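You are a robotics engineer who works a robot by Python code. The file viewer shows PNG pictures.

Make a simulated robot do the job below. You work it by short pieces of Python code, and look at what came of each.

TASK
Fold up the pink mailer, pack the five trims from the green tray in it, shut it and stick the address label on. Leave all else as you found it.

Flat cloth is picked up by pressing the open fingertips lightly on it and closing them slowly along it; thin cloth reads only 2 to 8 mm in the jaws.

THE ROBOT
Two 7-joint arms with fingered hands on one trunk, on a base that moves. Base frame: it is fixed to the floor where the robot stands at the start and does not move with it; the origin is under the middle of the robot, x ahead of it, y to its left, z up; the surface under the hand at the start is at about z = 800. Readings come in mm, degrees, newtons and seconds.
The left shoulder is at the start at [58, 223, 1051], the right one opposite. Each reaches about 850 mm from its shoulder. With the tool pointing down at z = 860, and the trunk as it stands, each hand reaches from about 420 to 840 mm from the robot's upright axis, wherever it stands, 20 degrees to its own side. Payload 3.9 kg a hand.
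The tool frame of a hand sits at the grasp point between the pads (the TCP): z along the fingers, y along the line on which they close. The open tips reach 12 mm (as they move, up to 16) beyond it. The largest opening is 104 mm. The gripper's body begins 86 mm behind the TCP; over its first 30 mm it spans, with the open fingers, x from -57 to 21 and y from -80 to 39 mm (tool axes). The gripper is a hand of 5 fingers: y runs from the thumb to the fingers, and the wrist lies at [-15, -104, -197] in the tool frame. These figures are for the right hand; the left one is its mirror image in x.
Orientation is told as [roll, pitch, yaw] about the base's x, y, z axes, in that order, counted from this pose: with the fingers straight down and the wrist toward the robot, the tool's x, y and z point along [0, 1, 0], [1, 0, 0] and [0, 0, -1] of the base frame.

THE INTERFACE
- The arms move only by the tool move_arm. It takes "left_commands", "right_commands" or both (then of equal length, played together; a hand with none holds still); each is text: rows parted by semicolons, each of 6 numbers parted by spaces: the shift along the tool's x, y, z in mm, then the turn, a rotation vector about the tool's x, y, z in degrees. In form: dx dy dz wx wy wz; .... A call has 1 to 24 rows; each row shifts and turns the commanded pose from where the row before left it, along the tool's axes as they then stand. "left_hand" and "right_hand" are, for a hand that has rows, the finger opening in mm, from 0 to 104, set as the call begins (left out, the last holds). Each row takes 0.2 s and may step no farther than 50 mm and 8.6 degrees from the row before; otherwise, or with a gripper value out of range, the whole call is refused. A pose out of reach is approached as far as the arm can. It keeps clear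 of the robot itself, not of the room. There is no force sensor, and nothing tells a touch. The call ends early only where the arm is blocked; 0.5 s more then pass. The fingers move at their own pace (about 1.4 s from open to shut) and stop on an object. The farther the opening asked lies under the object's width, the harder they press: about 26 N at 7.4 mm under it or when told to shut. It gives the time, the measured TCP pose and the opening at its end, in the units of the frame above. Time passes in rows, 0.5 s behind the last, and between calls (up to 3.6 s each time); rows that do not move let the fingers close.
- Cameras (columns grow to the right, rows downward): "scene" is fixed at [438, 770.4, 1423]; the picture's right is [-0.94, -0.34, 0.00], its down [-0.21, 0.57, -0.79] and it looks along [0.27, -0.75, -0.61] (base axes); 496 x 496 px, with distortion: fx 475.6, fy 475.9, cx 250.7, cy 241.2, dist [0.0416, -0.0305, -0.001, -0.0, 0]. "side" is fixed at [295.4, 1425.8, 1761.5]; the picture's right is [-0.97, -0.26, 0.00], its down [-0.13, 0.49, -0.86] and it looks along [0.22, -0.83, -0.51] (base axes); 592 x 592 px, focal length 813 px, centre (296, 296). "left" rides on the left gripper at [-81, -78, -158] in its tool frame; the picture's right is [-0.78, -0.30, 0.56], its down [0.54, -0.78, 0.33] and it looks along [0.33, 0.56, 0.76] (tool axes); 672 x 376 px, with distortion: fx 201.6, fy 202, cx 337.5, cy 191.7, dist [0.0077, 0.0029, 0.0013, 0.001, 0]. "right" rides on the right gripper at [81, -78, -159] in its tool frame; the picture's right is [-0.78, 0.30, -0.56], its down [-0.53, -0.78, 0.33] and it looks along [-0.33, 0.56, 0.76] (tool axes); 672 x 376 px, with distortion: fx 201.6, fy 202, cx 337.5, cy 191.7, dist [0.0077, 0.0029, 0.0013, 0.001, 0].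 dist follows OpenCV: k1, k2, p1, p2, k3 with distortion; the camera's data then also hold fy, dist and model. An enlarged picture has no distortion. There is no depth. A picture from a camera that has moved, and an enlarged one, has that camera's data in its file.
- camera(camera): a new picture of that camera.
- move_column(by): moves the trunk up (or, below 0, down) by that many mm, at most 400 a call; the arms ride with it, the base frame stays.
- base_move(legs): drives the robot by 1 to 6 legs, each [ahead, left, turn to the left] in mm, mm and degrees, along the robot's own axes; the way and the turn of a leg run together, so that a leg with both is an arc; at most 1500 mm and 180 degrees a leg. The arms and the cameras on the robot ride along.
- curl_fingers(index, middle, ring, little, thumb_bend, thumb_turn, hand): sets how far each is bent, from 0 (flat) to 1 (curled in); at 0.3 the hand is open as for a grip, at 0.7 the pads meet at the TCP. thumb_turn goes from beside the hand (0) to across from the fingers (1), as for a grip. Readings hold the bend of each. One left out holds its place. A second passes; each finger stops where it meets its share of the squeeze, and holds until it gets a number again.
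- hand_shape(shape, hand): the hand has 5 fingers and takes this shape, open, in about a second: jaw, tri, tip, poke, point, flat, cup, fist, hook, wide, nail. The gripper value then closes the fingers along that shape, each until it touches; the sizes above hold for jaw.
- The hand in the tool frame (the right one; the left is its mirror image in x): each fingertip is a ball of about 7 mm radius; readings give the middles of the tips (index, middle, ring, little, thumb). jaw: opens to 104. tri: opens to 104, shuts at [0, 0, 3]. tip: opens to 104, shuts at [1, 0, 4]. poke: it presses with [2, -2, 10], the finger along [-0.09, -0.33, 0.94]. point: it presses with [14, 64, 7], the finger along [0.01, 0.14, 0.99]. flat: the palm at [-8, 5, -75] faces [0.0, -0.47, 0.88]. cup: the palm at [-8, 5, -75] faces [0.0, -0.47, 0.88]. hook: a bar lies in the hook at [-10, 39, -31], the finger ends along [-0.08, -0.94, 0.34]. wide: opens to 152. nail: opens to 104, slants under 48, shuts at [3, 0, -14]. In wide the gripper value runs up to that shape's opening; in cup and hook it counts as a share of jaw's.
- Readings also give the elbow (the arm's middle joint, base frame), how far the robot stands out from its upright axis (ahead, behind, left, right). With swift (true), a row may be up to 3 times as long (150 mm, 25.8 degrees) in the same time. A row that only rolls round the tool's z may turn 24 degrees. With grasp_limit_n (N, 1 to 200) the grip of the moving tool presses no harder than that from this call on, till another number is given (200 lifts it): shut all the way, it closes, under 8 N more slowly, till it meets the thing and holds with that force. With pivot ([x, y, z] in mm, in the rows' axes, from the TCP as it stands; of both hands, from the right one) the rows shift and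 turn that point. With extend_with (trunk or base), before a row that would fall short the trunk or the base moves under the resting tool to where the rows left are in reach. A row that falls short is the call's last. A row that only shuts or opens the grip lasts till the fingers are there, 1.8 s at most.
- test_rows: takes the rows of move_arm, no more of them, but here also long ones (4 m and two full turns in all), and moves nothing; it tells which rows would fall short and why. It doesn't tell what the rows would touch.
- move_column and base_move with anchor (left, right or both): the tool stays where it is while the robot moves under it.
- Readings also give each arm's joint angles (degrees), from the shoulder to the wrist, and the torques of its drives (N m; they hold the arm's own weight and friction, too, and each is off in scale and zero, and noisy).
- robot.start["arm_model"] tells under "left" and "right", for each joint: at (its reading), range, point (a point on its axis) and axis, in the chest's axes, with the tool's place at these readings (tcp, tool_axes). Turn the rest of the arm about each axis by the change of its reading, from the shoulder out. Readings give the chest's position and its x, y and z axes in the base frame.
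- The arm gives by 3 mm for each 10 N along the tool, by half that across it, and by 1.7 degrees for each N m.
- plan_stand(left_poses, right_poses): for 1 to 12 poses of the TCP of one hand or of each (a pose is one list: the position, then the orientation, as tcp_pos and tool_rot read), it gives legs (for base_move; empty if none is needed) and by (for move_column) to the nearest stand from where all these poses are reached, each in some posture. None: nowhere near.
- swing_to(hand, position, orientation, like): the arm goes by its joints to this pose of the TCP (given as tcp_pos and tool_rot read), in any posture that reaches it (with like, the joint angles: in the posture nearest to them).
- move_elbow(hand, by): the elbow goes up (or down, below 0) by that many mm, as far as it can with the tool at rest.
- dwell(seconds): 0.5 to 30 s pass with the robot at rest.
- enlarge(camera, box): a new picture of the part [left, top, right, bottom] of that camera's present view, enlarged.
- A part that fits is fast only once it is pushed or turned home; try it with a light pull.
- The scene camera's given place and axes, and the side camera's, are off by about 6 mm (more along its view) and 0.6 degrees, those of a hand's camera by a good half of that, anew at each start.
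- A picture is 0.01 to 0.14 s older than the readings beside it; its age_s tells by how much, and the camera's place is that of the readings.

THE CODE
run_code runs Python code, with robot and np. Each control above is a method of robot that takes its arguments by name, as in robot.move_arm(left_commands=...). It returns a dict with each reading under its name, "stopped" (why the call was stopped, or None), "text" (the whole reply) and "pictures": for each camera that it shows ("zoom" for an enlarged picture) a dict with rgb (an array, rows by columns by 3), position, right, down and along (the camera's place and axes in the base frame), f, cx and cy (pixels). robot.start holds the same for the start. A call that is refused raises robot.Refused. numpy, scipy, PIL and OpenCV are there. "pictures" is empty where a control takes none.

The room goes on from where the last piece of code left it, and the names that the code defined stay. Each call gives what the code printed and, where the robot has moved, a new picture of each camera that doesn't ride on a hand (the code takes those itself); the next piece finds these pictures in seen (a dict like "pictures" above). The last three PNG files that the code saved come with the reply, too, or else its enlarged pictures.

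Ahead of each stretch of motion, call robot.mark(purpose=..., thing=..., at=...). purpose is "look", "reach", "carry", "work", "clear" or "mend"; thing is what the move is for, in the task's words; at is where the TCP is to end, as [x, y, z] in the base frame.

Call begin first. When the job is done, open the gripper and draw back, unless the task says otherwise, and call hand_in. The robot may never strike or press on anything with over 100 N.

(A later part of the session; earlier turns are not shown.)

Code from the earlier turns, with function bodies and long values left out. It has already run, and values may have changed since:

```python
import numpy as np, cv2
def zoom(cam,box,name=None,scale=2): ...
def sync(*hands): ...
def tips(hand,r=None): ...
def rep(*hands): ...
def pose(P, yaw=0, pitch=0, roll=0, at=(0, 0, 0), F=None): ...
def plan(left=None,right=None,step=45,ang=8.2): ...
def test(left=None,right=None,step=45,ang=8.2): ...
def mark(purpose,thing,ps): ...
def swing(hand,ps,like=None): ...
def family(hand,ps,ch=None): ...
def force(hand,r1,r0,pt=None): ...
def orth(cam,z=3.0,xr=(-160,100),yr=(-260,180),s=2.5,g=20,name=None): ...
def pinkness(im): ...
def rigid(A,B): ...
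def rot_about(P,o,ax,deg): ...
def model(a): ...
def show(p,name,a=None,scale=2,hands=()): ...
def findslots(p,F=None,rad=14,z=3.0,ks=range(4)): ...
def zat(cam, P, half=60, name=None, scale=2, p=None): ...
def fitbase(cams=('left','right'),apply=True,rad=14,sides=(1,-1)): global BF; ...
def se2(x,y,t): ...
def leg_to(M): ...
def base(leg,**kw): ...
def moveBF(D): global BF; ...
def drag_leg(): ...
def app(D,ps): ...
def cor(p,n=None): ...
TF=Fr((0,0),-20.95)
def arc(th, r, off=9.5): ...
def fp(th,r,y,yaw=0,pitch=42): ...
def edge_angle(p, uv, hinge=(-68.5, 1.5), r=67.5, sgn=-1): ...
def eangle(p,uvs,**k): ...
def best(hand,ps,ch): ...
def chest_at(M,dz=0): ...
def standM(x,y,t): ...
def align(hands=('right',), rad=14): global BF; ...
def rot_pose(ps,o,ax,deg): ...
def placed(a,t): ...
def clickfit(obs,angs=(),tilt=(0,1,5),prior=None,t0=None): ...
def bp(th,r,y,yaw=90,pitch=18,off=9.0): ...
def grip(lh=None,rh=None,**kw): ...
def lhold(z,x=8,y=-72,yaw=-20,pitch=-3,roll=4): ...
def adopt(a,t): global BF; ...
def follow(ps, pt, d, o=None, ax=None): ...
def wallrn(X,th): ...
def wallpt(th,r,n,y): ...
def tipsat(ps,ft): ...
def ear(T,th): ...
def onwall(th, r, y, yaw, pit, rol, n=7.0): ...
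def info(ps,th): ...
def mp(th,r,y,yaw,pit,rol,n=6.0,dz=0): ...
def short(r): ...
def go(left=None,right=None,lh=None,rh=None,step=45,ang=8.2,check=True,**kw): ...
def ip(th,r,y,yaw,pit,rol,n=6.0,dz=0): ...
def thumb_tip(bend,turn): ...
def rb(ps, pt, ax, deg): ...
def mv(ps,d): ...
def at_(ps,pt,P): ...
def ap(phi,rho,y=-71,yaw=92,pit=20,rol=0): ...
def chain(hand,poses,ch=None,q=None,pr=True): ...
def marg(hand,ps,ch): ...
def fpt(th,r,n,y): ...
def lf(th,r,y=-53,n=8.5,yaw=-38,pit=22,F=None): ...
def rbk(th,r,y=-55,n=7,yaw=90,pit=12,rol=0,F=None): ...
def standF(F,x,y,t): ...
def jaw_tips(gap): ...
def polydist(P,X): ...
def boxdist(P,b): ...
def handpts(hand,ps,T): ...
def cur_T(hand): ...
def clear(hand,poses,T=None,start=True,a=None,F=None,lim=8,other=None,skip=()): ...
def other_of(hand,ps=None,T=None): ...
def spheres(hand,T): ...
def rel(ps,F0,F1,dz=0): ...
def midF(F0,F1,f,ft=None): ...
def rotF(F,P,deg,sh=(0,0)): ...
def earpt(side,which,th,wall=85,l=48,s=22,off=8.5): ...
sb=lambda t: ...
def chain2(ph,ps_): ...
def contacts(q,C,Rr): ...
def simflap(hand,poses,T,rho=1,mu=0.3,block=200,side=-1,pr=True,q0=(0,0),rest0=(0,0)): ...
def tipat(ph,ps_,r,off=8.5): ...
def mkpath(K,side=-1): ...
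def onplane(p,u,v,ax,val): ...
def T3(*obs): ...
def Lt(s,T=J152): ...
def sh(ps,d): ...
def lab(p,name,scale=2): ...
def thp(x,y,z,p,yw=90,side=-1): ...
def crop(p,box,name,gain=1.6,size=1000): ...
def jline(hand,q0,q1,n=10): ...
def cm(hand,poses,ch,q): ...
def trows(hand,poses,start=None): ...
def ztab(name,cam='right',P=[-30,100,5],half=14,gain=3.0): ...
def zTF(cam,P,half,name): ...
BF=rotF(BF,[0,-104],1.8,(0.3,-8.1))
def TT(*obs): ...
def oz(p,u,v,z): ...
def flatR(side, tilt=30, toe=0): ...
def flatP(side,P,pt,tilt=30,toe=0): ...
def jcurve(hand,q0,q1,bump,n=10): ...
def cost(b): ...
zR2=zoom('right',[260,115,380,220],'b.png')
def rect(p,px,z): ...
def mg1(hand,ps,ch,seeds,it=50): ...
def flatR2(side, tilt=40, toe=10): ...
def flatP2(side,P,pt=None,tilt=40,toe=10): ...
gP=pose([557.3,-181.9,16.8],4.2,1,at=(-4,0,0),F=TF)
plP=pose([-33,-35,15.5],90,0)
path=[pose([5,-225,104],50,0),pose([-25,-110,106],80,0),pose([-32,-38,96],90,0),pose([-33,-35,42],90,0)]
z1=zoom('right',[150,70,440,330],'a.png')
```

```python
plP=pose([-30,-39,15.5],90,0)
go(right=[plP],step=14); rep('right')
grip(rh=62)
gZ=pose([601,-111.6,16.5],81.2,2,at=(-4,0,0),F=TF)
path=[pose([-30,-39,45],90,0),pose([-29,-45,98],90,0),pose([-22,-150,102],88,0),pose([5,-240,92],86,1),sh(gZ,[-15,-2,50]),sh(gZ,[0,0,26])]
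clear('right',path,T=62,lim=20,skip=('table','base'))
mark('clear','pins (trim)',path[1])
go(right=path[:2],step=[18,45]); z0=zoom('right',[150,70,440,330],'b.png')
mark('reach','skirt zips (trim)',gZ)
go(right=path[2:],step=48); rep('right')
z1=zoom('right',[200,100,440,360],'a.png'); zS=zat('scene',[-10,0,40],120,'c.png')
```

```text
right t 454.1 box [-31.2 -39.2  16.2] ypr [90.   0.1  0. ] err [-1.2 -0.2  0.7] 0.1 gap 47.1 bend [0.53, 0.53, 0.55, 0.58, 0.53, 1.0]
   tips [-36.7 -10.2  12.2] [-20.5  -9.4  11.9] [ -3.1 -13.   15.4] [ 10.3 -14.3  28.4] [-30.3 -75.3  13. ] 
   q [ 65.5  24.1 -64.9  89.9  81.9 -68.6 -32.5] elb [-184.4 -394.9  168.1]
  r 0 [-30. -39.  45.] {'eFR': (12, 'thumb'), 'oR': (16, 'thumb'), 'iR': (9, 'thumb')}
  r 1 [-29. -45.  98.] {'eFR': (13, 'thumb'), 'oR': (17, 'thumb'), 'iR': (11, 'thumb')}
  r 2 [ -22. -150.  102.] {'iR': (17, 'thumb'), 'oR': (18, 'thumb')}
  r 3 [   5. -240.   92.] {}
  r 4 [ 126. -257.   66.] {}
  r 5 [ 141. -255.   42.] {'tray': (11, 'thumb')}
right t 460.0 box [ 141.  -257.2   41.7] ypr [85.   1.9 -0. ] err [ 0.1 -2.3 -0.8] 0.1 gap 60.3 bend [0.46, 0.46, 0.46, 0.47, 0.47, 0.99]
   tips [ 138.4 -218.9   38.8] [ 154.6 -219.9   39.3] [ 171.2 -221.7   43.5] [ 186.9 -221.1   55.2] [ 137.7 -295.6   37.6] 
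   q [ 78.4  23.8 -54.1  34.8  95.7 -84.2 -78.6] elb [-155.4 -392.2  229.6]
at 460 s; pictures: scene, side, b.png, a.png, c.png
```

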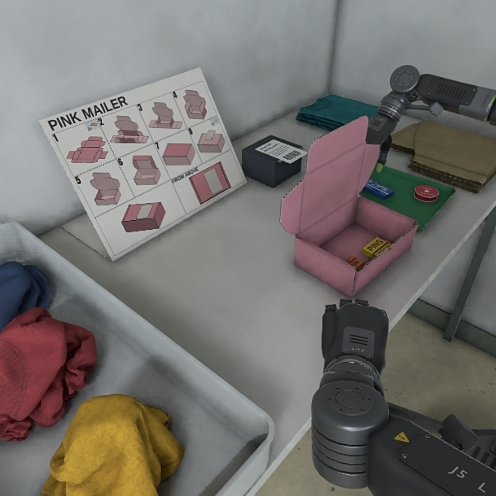

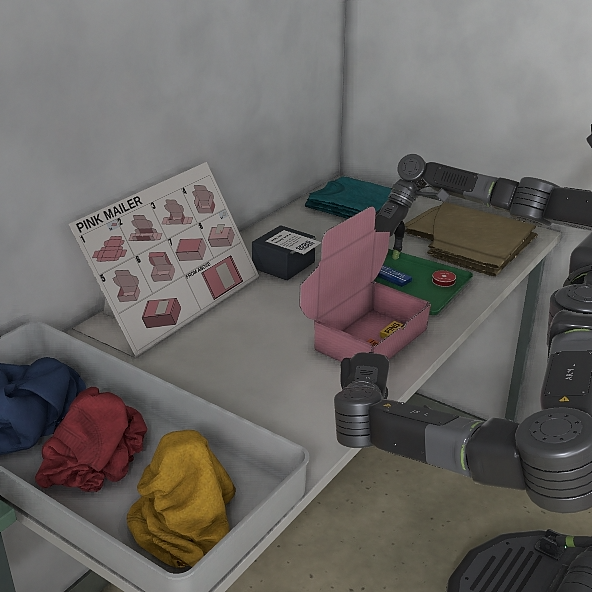

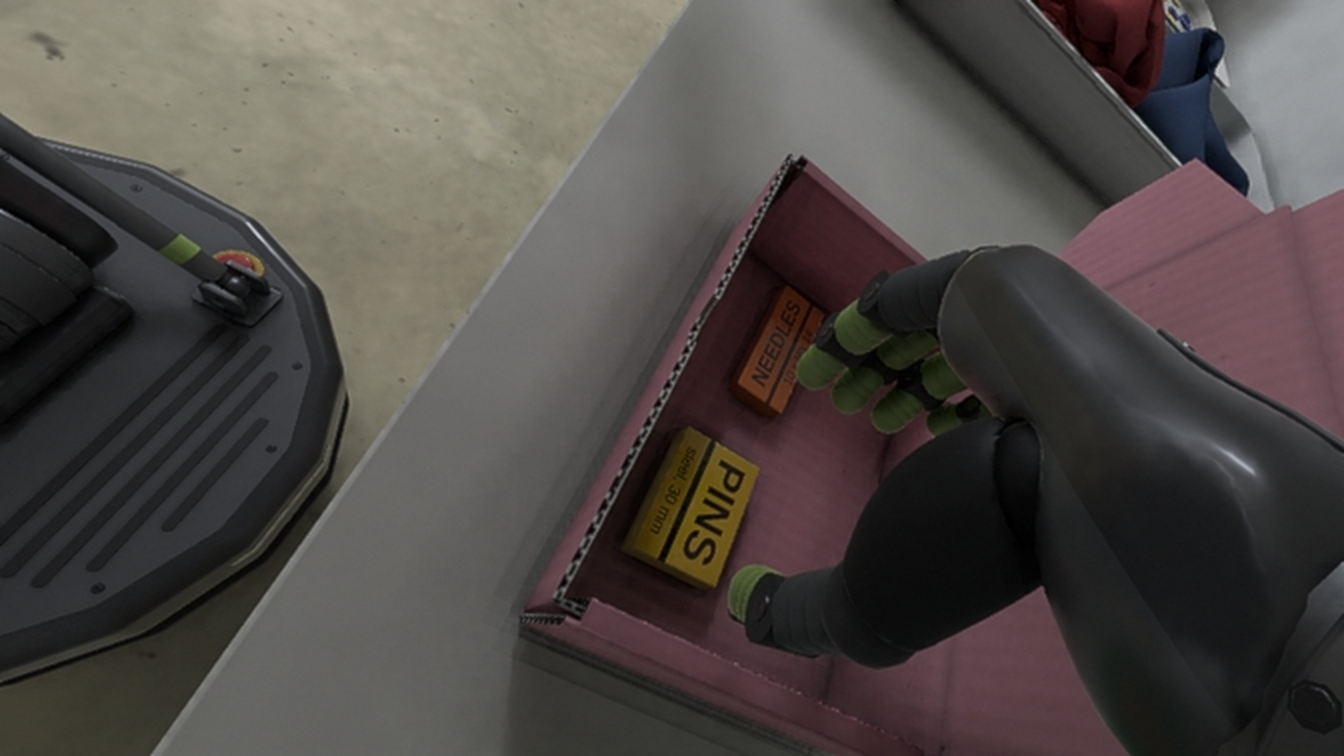

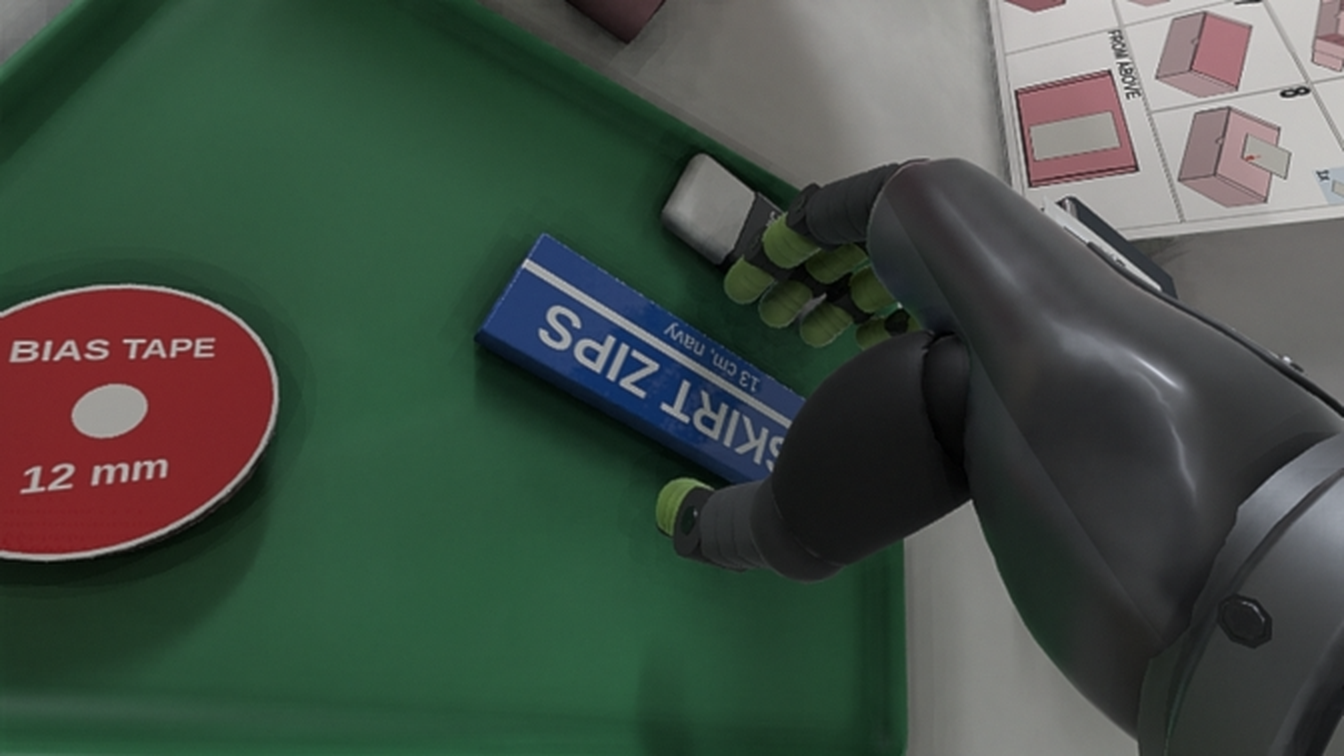

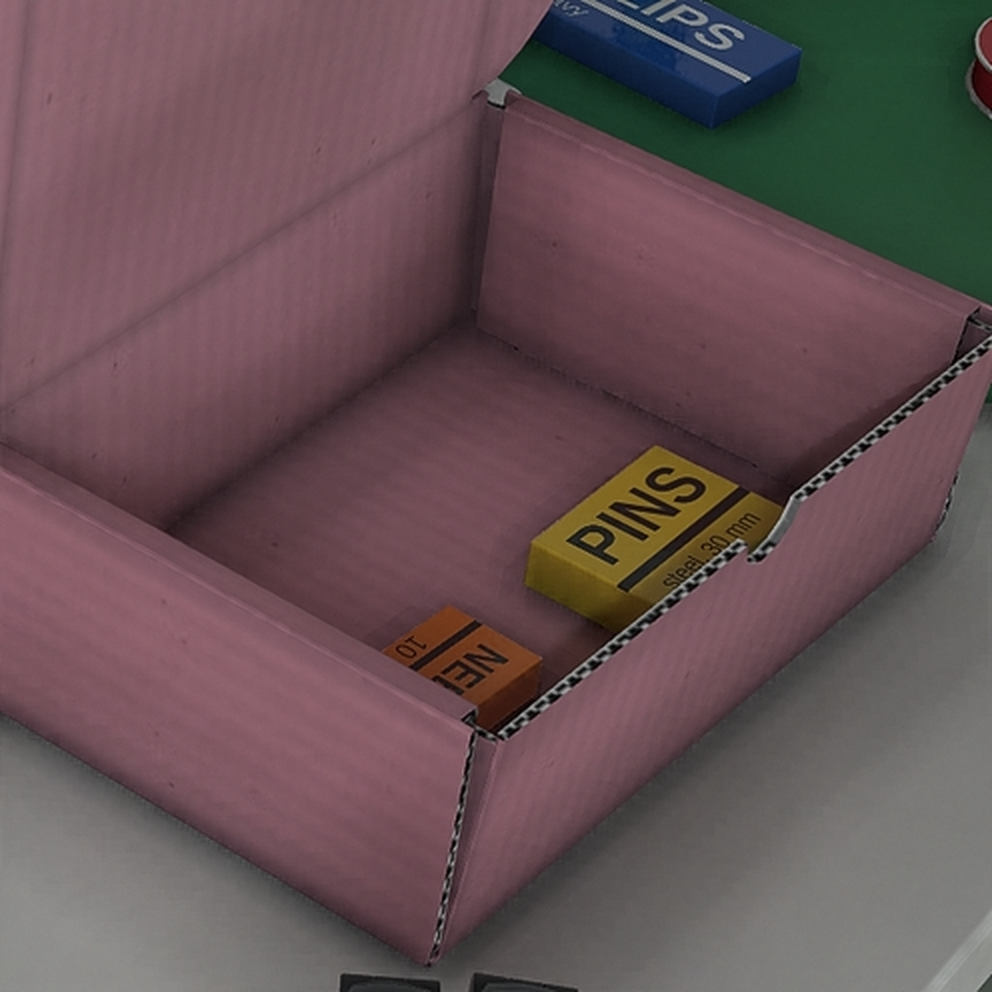

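```python
Rz=gZ[1]; 
for px in ((543,233),(803,398),(481,329),(772,478)):
    X=BF.w(onplane(z1,*px,2,16.7)); print(TF.l(X).round(1),((X-gZ[0])@Rz).round(1))
print('pins',np.array([onplane(z0,u,v,2,16) for u,v in [(688,427),(760,466),(716,587),(636,548)]]).round())
print('need',np.array([onplane(z0,u,v,2,14) for u,v in [(786,285),(738,378),(783,411)]]).round())
print('F',onplane(z0,556,598,2,69).round(),onplane(z0,792,157,2,69).round())
```

```text
[531.9 -80.4  16.7] [69.1 20.3  0.5]
[647.5 -98.4  16.7] [-47.9  20.1   0.5]
[ 525.5 -118.6   16.7] [ 69.5 -18.5  -0.8]
[ 636.6 -132.2   16.7] [-42.3 -14.9  -0.7]
pins [[-46. -17.  16.]
 [ -7. -16.  16.]
 [ -7. -72.  16.]
 [-44. -72.  16.]]
need [[-30.  85.  14.]
 [-34.  19.  14.]
 [ -5.  17.  14.]]
F [ -74. -104.   69.] [-71. 104.  69.]
at 460 s; pictures: none, as the robot has not moved
```

```python
gZ=pose([601,-111.6,16.3],81.2,2,at=(-4,-2.5,0),F=TF)
go(right=[gZ],step=14); rep('right')
grip(rh=0,grasp_limit_n=15); rep('right')
plZ=pose([20,2,21.5],0,15)
mark('carry','skirt zips (trim)',plZ)
go(right=[sh(gZ,[0,0,18]),pose([115,-260,70],78,2)],step=[10,35]); rep('right')
z1=zoom('right',[230,140,420,310],'a.png'); zS=zat('scene',[90,-260,60],90,'c.png')
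```

```text
right t 460.8 box [ 142.4 -254.3   17.2] ypr [85.   1.7 -0.1] err [ 1.3 -2.   0.8] 0.3 gap 60.3 bend [0.46, 0.46, 0.46, 0.47, 0.47, 0.99]
   tips [ 139.8 -216.    14.1] [ 156.  -217.    14.7] [ 172.6 -218.8   18.9] [ 188.3 -218.1   30.7] [ 138.7 -293.3   12.9] 
   q [ 77.1  21.8 -53.9  31.   94.9 -82.5 -81.7] elb [-155.5 -382.   227.3]
right t 463.0 box [ 141.3 -255.7   17. ] ypr [84.9  1.5 -0. ] err [ 0.2 -3.4  0.6] 0.5 gap 27.9 bend [0.64, 0.63, 0.63, 0.69, 0.55, 1.0]
   tips [ 135.8 -239.8   13.4] [ 153.6 -240.4   13.1] [ 170.7 -241.8   16.2] [ 184.9 -247.8   29.7] [ 138.1 -289.2   13.2] 
   q [ 77.2  21.8 -53.9  31.1  94.8 -82.5 -81.6] elb [-155.5 -382.   227.3]
right t 464.3 box [ 114.4 -260.4   68.3] ypr [77.8  1.9  0.2] err [-0.6 -0.4 -1.7] 0.3 gap 27.2 bend [0.63, 0.63, 0.63, 0.69, 0.55, 1.0]
   tips [ 110.9 -243.8   65.5] [ 128.5 -246.8   64.5] [ 145.3 -250.3   67.5] [ 158.2 -259.4   80.8] [ 106.3 -292.1   64.4] 
   q [ 74.8  34.5 -55.   57.6  97.  -79.4 -60.4] elb [-186.2 -450.2  226.2]
at 464 s; pictures: scene, side, a.png, c.png
```

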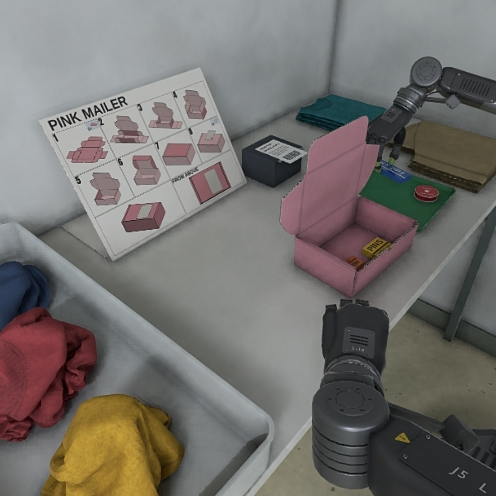

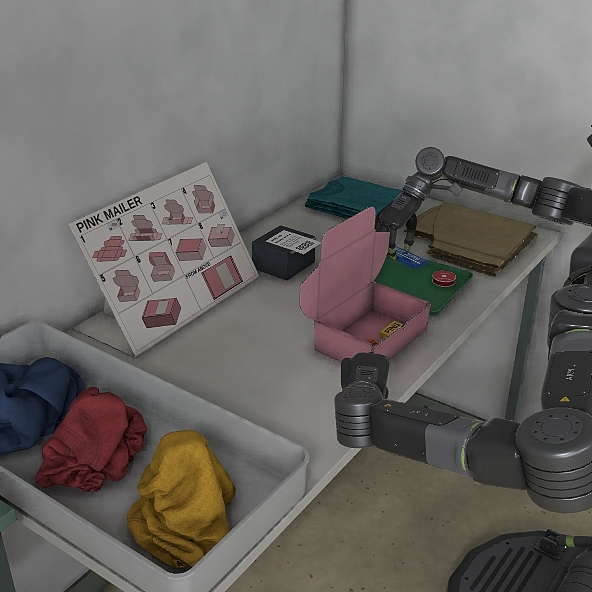

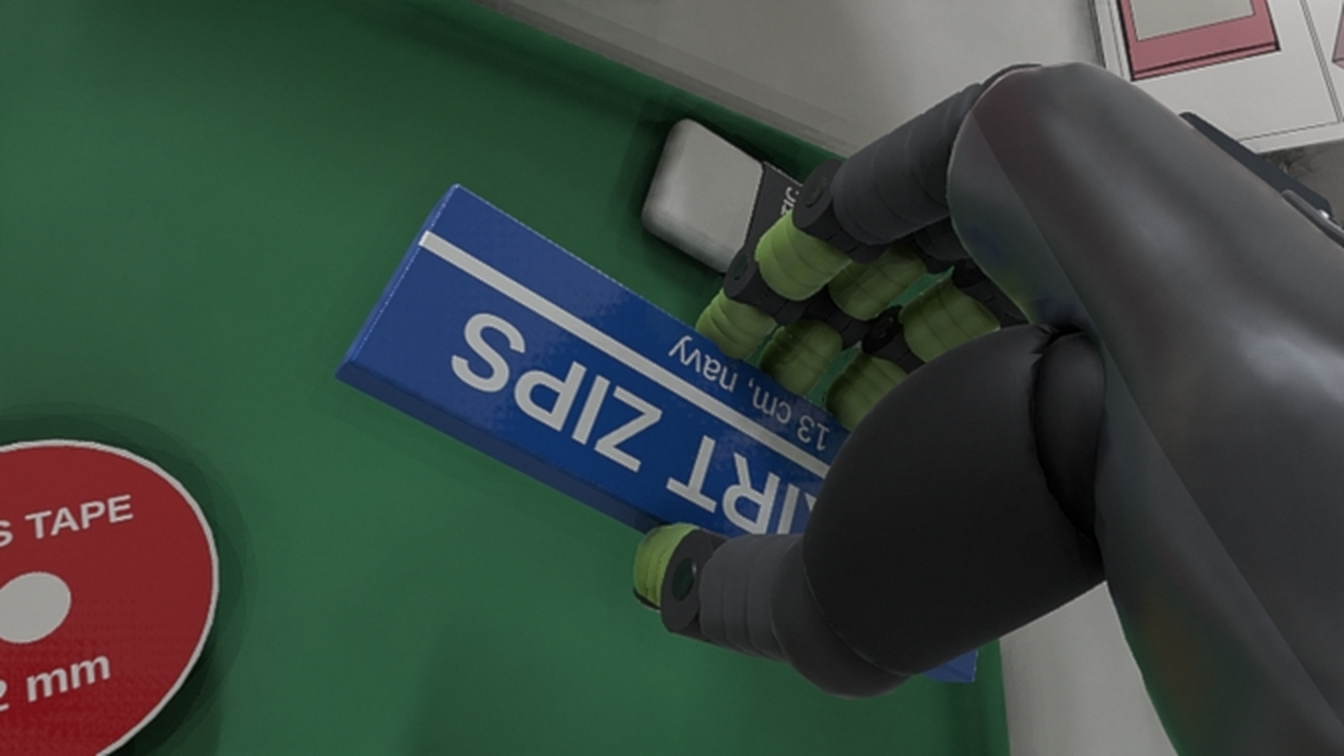

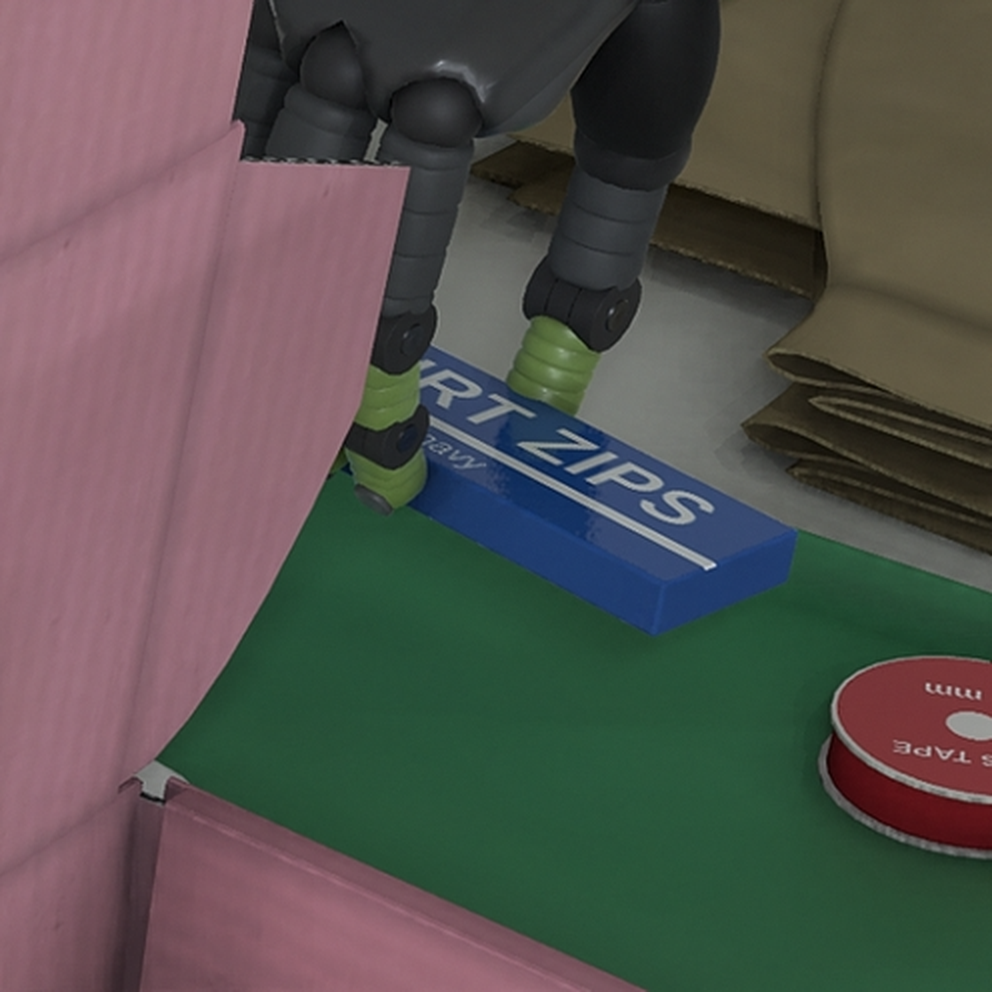

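```python
plZ=pose([21,2,23],0,15)
path=[pose([40,-262,100],50,3),pose([-2,-205,106],14,6),pose([0,-70,108],0,10),pose([12,0,98],0,14),pose([20,2,48],0,15)]
clear('right',path+[plZ],T=[30]*5+[47],lim=20,skip=('table','base')); chain('right',path+[plZ])
ok=go(right=path,step=[45,45,48,40,30]); rep('right')
z1=zoom('right',[170,70,460,330],'a.png'); zS=zat('scene',[0,0,40],120,'c.png')
```

```text
r 0 [  40. -262.  100.] {}
  r 1 [  -2. -205.  106.] {}
  r 2 [  0. -70. 108.] {'dR': (12, 'middle'), 'lid': (14, 'middle')}
  r 3 [12.  0. 98.] {'lid': (6, 'middle')}
  r 4 [20.  2. 48.] {'lid': (1, 'middle'), 'B': (9, 'middle')}
  r 5 [21.  2. 23.] {'B': (1, 'middle'), 'lid': (-1, 'middle')}
r tcp [  40. -262.  100.] wrist [ -22. -359.  291.] elb [-262. -534.  229.] [ 68.  54. -56.  98.  83. -63. -11.] e 0.0 mg 46
r tcp [  -2. -205.  106.] wrist [-119. -250.  291.] elb [-243. -520.  233.] [ 72.  51. -66. 122.  45. -77.  56.] e 0.0 mg 22
r tcp [  0. -70. 108.] wrist [-137.  -85.  284.] elb [-150. -387.  266.] [ 87.  24. -86. 114.  36. -94.  88.] e 0.0 mg 21
r tcp [12.  0. 98.] wrist [-137.  -15.  264.] elb [-133. -318.  279.] [ 90.  11. -93. 103.  33. -92.  95.] e 0.0 mg 23
r tcp [20.  2. 48.] wrist [-131.  -13.  211.] elb [-141. -315.  232.] [ 81.  11. -93. 100.  23. -90.  93.] e 0.0 mg 25
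r tcp [21.  2. 23.] wrist [-130.  -13.  186.] elb [-152. -315.  198.] [ 75.  11. -90.  98.  17. -89.  90.] e 0.0 mg 26
right t 468.2 box [19.9  2.  49.4] ypr [ 0.2 14.9  0. ] err [-0.1 -0.   1.4] 0.2 gap 27.2 bend [0.63, 0.63, 0.63, 0.69, 0.55, 1.0]
   tips [35.6  8.9 50.2] [36.7 -8.9 49.4] [ 36.6 -25.   54.3] [ 27.2 -40.5  64. ] [-11.3   2.2  38.5] 
   q [ 67.4   9.9 -77.4 100.2  11.9 -94.1  79.3] elb [-167.6 -315.7  165.4]
at 468 s; pictures: scene, side, a.png, c.png
```

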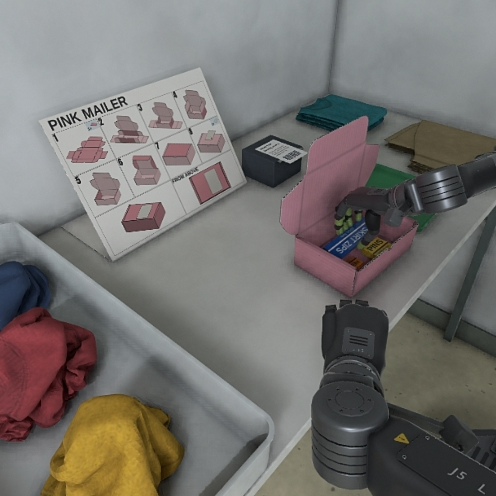

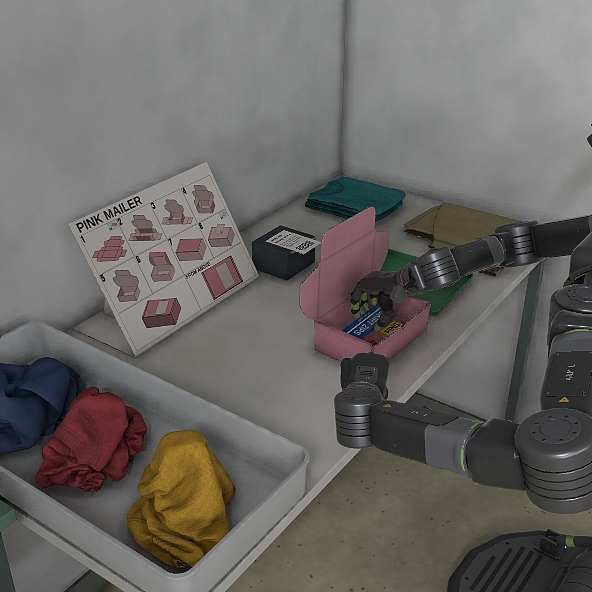

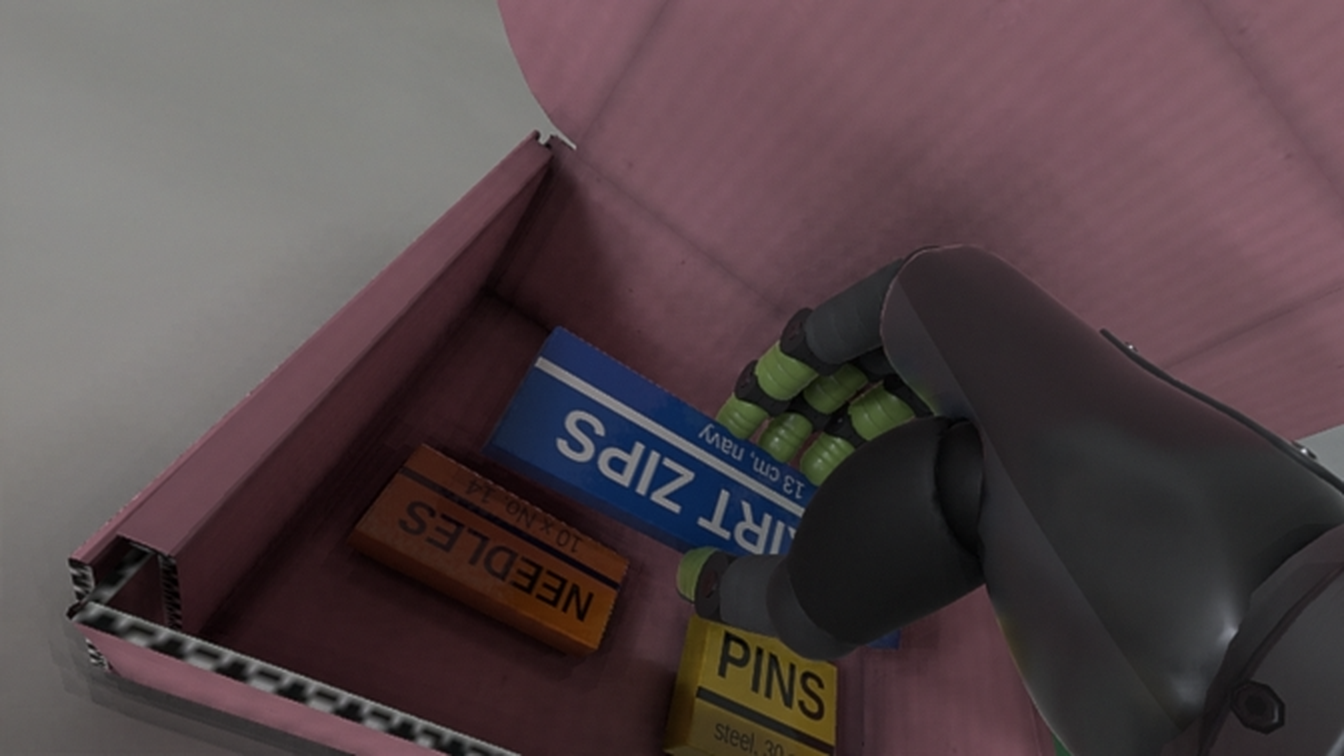

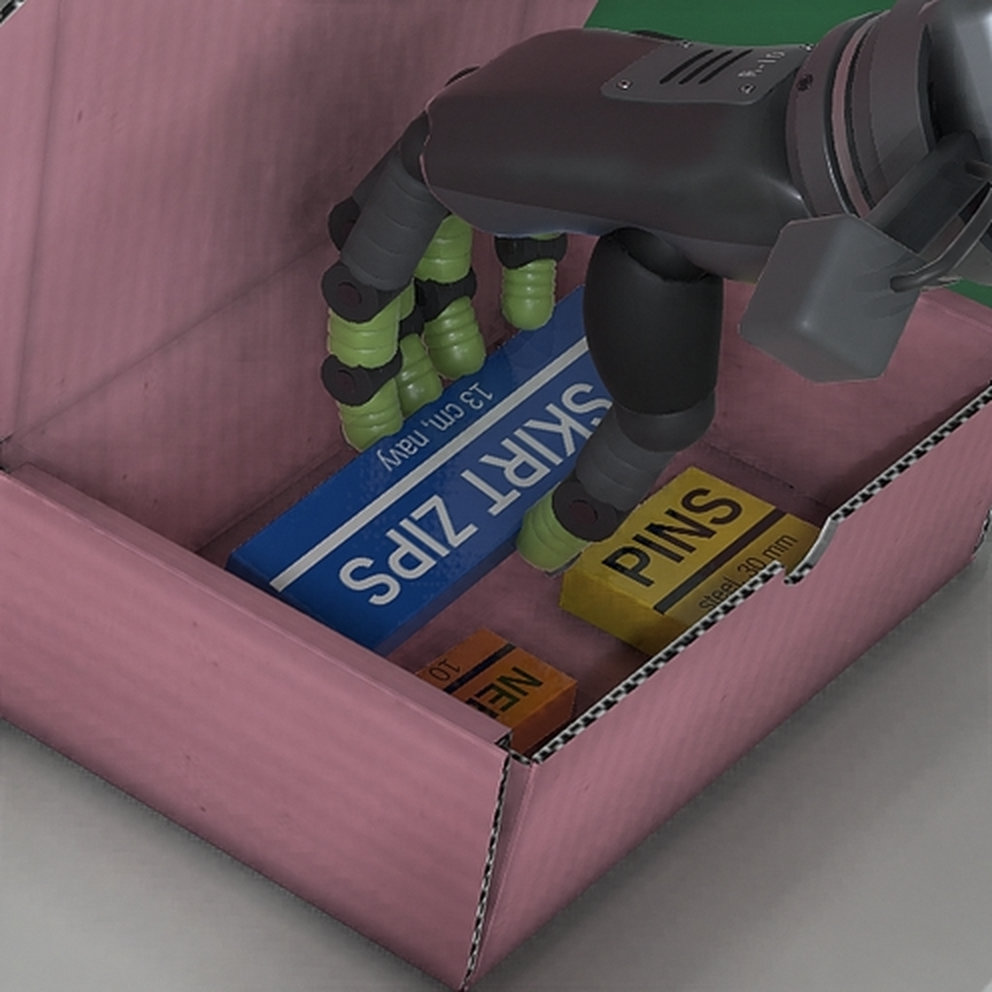

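```python
print('zips back-left top',T3((z1,556,326),(zS,229,557)))
print('front-left bottom',onplane(z1,485,447,2,32).round(1),'front right bottom',onplane(z1,897,648,2,32).round(1))
print('need back edge',onplane(z1,423,443,2,14).round(1),T3((z1,631,561),(zS,487,628)),'pins',onplane(z1,838,660,2,16).round(1))
```

```text
zips back-left top (array([25.8, 73.2, 50.3]), [0.3, 0.3])
front-left bottom [-6.5 71.4 32. ] front right bottom [ -0.8 -84.6  32. ]
need back edge [-3.4 84.6 14. ] (array([-10. ,  16.9,  18.2]), [0.9, 0.9]) pins [ -6.1 -71.5  16. ]
at 468 s; pictures: none, as the robot has not moved
```

```python
plZ=pose([24,4,23],-3,17)
go(right=[sh(plZ,[0,0,11]),plZ],step=14); rep('right')
grip(rh=46)
gE=pose([617,-37.4,16.8],79,2,at=(-4,-2,0),F=TF)
path=[pose([21,4,50],-2,16),pose([8,-5,100],4,10)]
mark('clear','skirt zips (trim)',path[1])
go(right=path,step=[14,40]); z0=zoom('right',[150,40,440,330],'a.png'); zS=zat('scene',[0,0,40],120,'c.png')
path=[pose([-15,-130,104],35,4),pose([5,-225,100],62,2),pose([100,-240,85],80,2),sh(gE,[-3,-15,48]),sh(gE,[0,0,26]),gE]
clear('right',path,T=58,lim=25,skip=('table','base')); chain('right',path)
```

```text
right t 469.3 box [25.   3.3 25.5] ypr [-2.9 17.2  0.2] err [ 1.  -0.7  2.5] 0.3 gap 26.7 bend [0.63, 0.63, 0.63, 0.69, 0.55, 1.0]
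   tips [41.   9.4 26.9] [42.3 -8.7 26.5] [ 40.  -24.5  31. ] [ 29.4 -39.5  40.3] [-5.7  5.2 13.4] 
   q [ 65.    8.4 -79.7  97.1   6.4 -93.6  82.9] elb [-170.  -304.2  152.1]
  r 0 [ -15. -130.  104.] {'lid': (4, 'middle'), 'dR': (14, 'ring'), 'iR': (17, 'thumb'), 'eFR': (20, 'thumb'), 'oR': (18, 'thumb')}
  r 1 [   5. -225.  100.] {'dR': (11, 'ring'), 'oR': (24, 'index'), 'iR': (25, 'index')}
  r 2 [ 100. -240.   85.] {'dR': (15, 'middle')}
  r 3 [ 149. -193.   65.] {}
  r 4 [ 152. -178.   43.] {'tray': (11, 'thumb')}
  r 5 [ 152. -178.   17.] {'tray': (-15, 'thumb')}
r tcp [ -15. -130.  104.] wrist [-103. -210.  293.] elb [-214. -484.  227.] [ 74.  43. -67. 117.  55. -70.  38.] e 0.0 mg 27
r tcp [   5. -225.  100.] wrist [ -34. -330.  293.] elb [-255. -531.  243.] [ 73.  54. -63. 102.  90. -63. -18.] e 0.0 mg 42
r tcp [ 100. -240.   85.] wrist [  96. -352.  278.] elb [-188. -452.  237.] [ 77.  36. -60.  62. 101. -78. -58.] e 0.0 mg 37
r tcp [ 149. -193.   65.] wrist [ 150. -304.  258.] elb [-147. -361.  245.] [ 81.  19. -58.  36.  96. -80. -70.] e 0.0 mg 34
r tcp [ 152. -178.   43.] wrist [ 153. -289.  236.] elb [-145. -343.  236.] [ 80.  16. -55.  32.  93. -79. -73.] e 0.0 mg 30
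r tcp [ 152. -178.   17.] wrist [ 153. -289.  210.] elb [-146. -334.  226.] [ 78.  14. -53.  29.  91. -78. -76.] e 0.0 mg 27
at 472 s; pictures: scene, side, a.png, c.png
```

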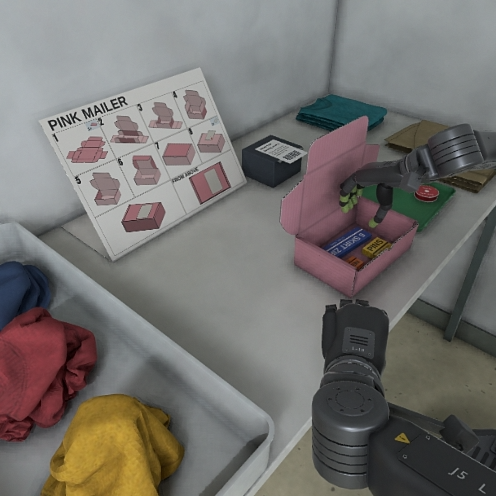

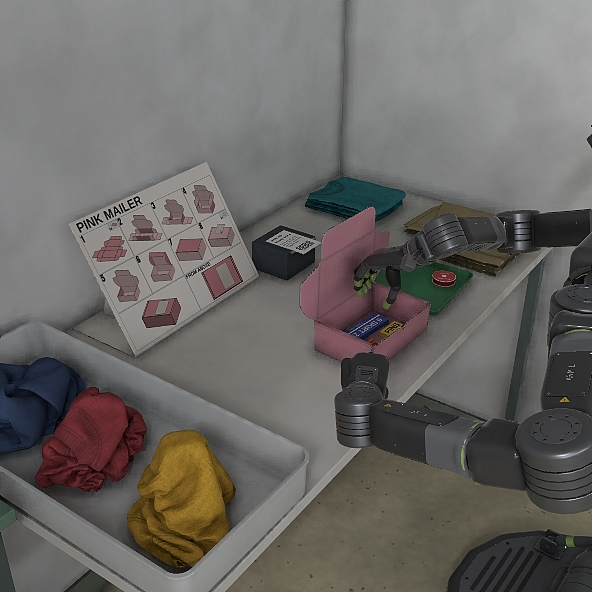

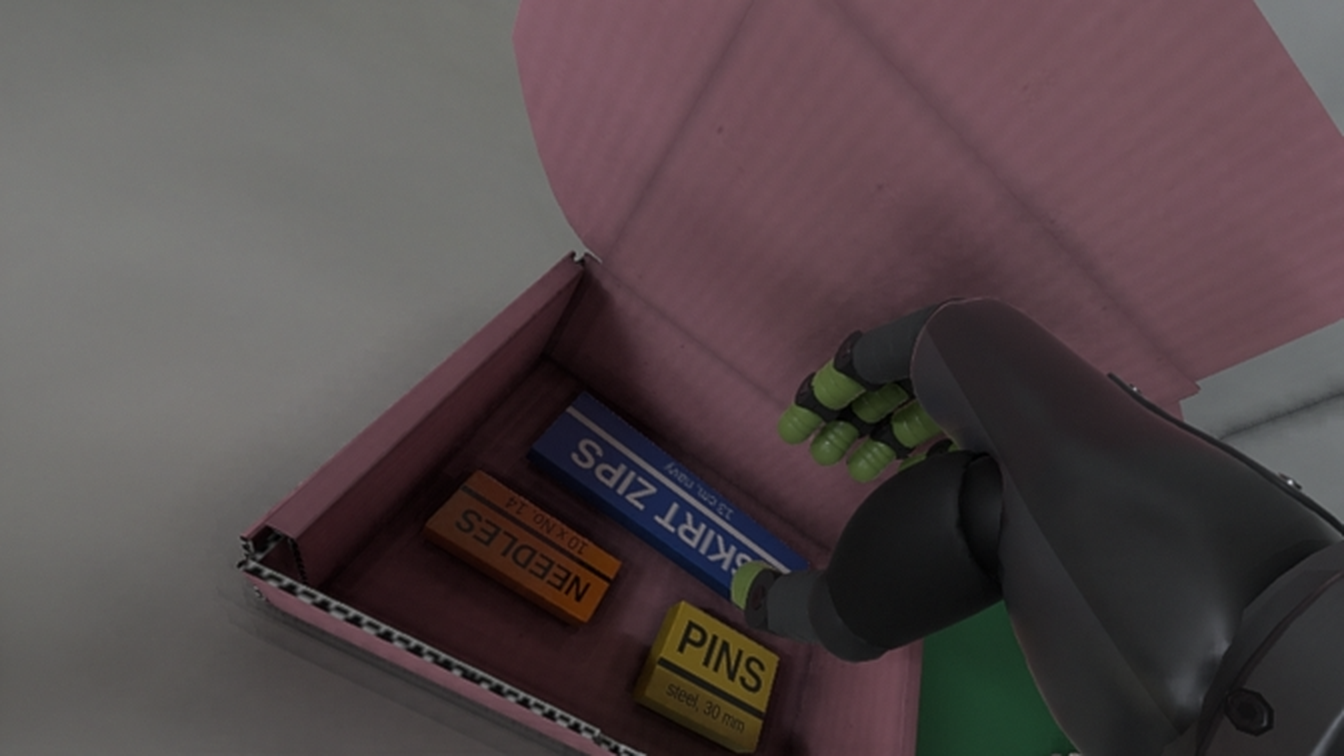

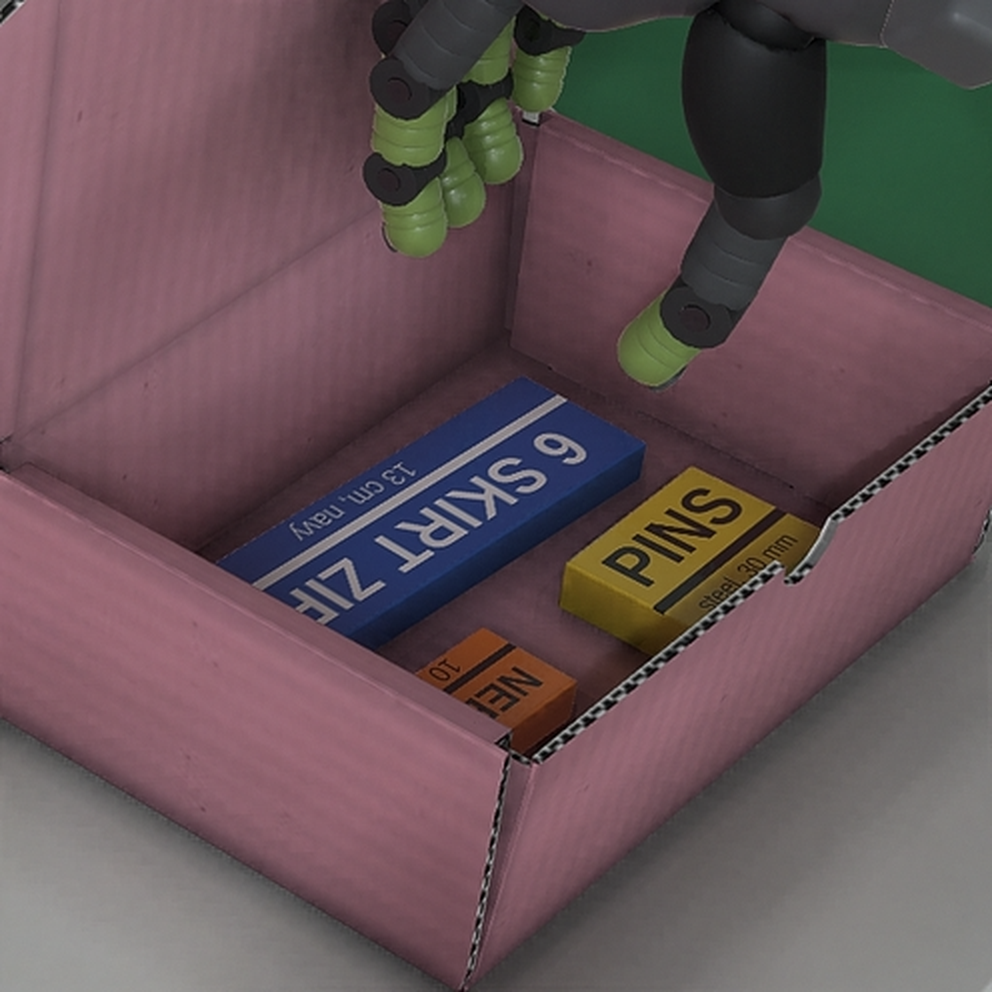

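```python
path=[pose([-22,-120,104],30,5),pose([-5,-232,100],60,2),pose([100,-245,80],80,2),sh(gE,[-3,-22,45])]
clear('right',path,T=54,lim=15,skip=('table','base'))
mark('reach','elastic (trim)',gE)
go(right=path,rh=54,step=48); rep('right')
z1=zoom('right',[270,130,400,260],'a.png'); print(np.array([onplane(z0,u,v,2,14.5) for u,v in [(585,393),(533,447),(808,562)]]).round())
```

```text
r 0 [ -22. -120.  104.] {'lid': (5, 'middle')}
  r 1 [  -5. -232.  100.] {}
  r 2 [ 100. -245.   80.] {}
  r 3 [ 149. -200.   62.] {}
right t 475.2 box [ 150.2 -200.2   61.3] ypr [82.9  2.1  0.4] err [ 0.9 -0.6 -0.6] 0.4 gap 52.8 bend [0.49, 0.49, 0.49, 0.49, 0.5, 1.0]
   tips [ 148.4 -165.2   58.5] [ 165.  -168.    58.6] [ 182.9 -168.3   62.5] [ 196.9 -170.5   74.2] [ 146.2 -234.7   56.3] 
   q [ 81.3  19.3 -58.4  35.4  97.4 -80.5 -71.3] elb [-147.8 -368.4  245. ]
[[ 55.  71.  14.]
 [ 17.  74.  14.]
 [ 45. -75.  14.]]
at 475 s; pictures: scene, side, a.png
```

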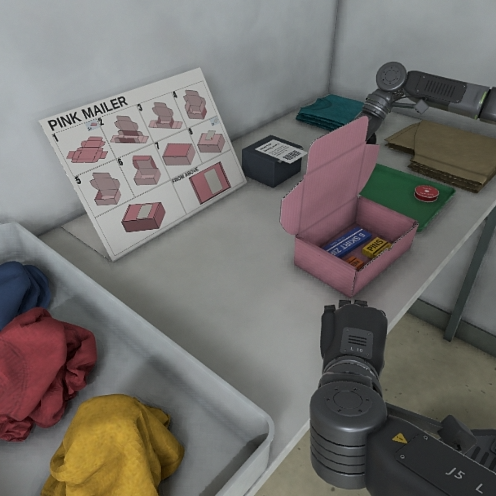

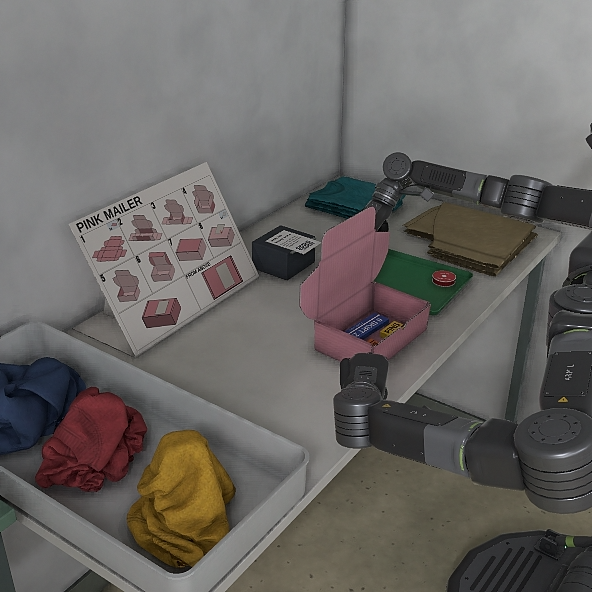

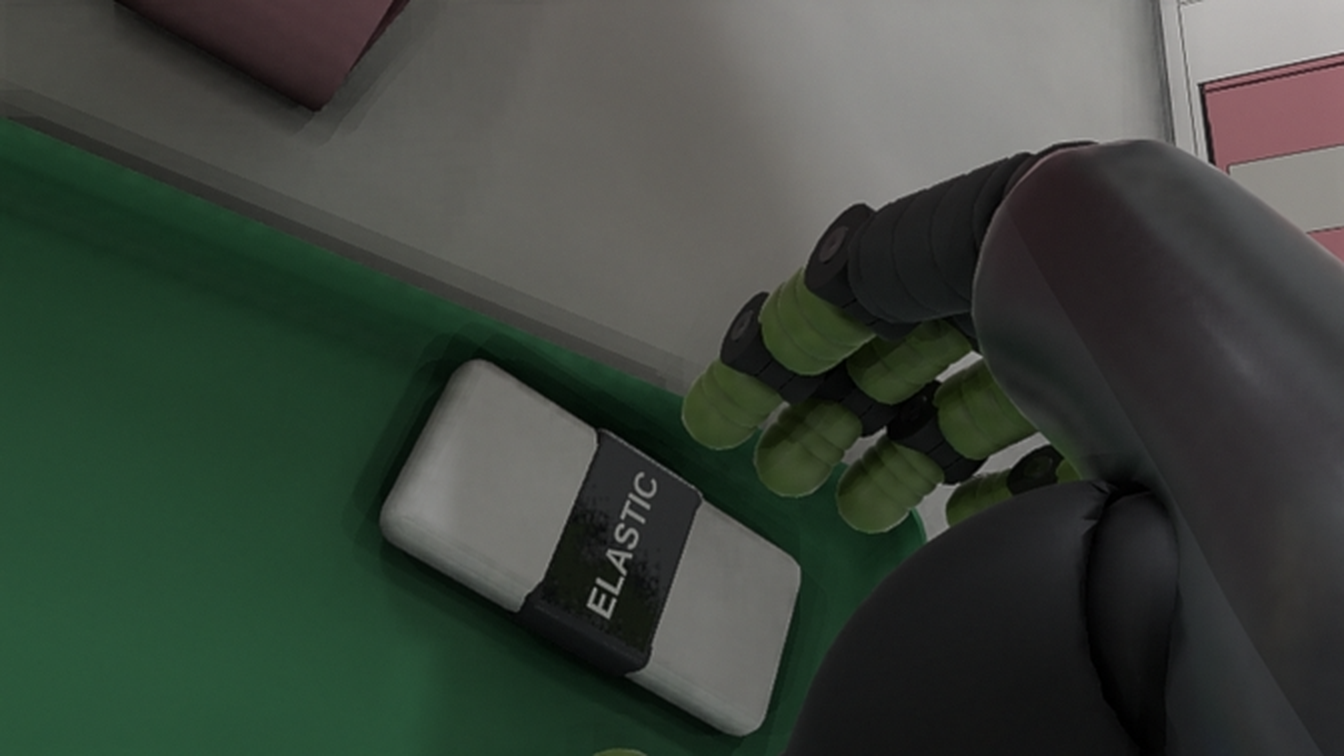

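```python
crop(z1,[100,60,480,330],'a.png',gain=3.0)
print('band corners',TT((z1,600,430),(zR2,455,131)),TT((z1,703,498),(zR2,537,104)),TT((z1,533,594),(zR2,545,262)),TT((z1,651,655),(zR2,622,230)))
for z in (14,18,22): print(z,'rim outer',[oz(z1,u,v,z) for u,v in ((0,118),(340,265),(680,397))],[oz(zR2,u,v,z) for u,v in ((0,355),(300,165),(520,8))])
print('el left',[oz(z1,u,v,17) for u,v in ((490,363),(600,430),(703,498),(795,558))],'right',[oz(z1,u,v,6) for u,v in ((388,540),(520,612),(635,675),(735,735))])
```

```text
band corners (array([609.1, -14.6,  16. ]), [0.4, 0.4]) (array([636.5, -19.6,  14.6]), [0.6, 0.6]) (array([602.6, -51.3,  14.7]), [0.1, 0.1]) (array([628.9, -56.3,  15. ]), [0.9, 0.9])
14 rim outer [array([489.8,  -2.1,  14. ]), array([550.1,  -1.7,  14. ]), array([628.1,   2.4,  14. ])] [array([490.9,  -2.8,  14. ]), array([570.5,  -2.2,  14. ]), array([654.6,   2.1,  14. ])]
18 rim outer [array([490.3,  -4.6,  18. ]), array([549.4,  -4.2,  18. ]), array([625.8,  -0.2,  18. ])] [array([489.2,  -4. ,  18. ]), array([567.7,  -3.4,  18. ]), array([650.5,   0.9,  18. ])]
22 rim outer [array([490.8,  -7.1,  22. ]), array([548.7,  -6.7,  22. ]), array([623.5,  -2.7,  22. ])] [array([487.5,  -5.1,  22. ]), array([564.8,  -4.5,  22. ]), array([646.5,  -0.3,  22. ])]
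el left [array([582.7, -10.4,  17. ]), array([608.9, -14.7,  17. ]), array([635.5, -20.3,  17. ]), array([660.9, -25.5,  17. ])] right [array([575.7, -47.2,   6. ]), array([604.5, -52.4,   6. ]), array([631.9, -57.3,   6. ]), array([657.6, -63. ,   6. ])]
at 475 s; pictures: a.png
```

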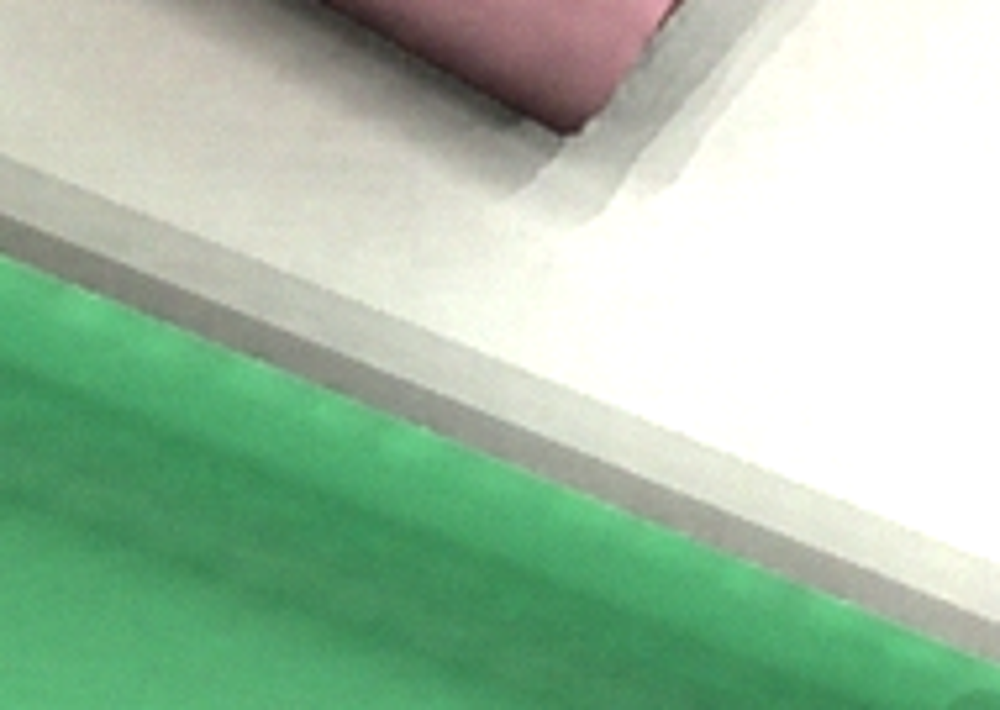

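```python
gE=pose([618.3,-35.5,15.5],79.3,1,at=(14,7.5,0),F=TF)
go(right=[sh(gE,[0,0,18])],step=25); rep('right'); z1=zoom('right',[290,160,390,260],'a.png')
print(TF.l(tips('right')).round(1))
```

```text
Traceback (most recent call last):
  File "code308", line 2, in <module>
    go(right=[sh(gE,[0,0,18])],step=25); rep('right'); z1=zoom('right',[290,160,390,260],'a.png')
    ~~^^^^^^^^^^^^^^^^^^^^^^^^^^^^^^^^^
  File "code83", line 14, in go
    if b[2]>3: raise RuntimeError('out of reach %s %s %s'%(h_,BF.l(s[0]),b[1:4]))
               ^^^^^^^^^^^^^^^^^^^^^^^^^^^^^^^^^^^^^^^^^^^^^^^^^^^^^^^^^^^^^^^^^^
RuntimeError: out of reach right [ 170.1 -187.2   33.4] (array([ 83.,   7., -45.,  13.,  83., -81., -84.]), np.float64(3.6), 11)
at 475 s; pictures: none, as the robot has not moved
```

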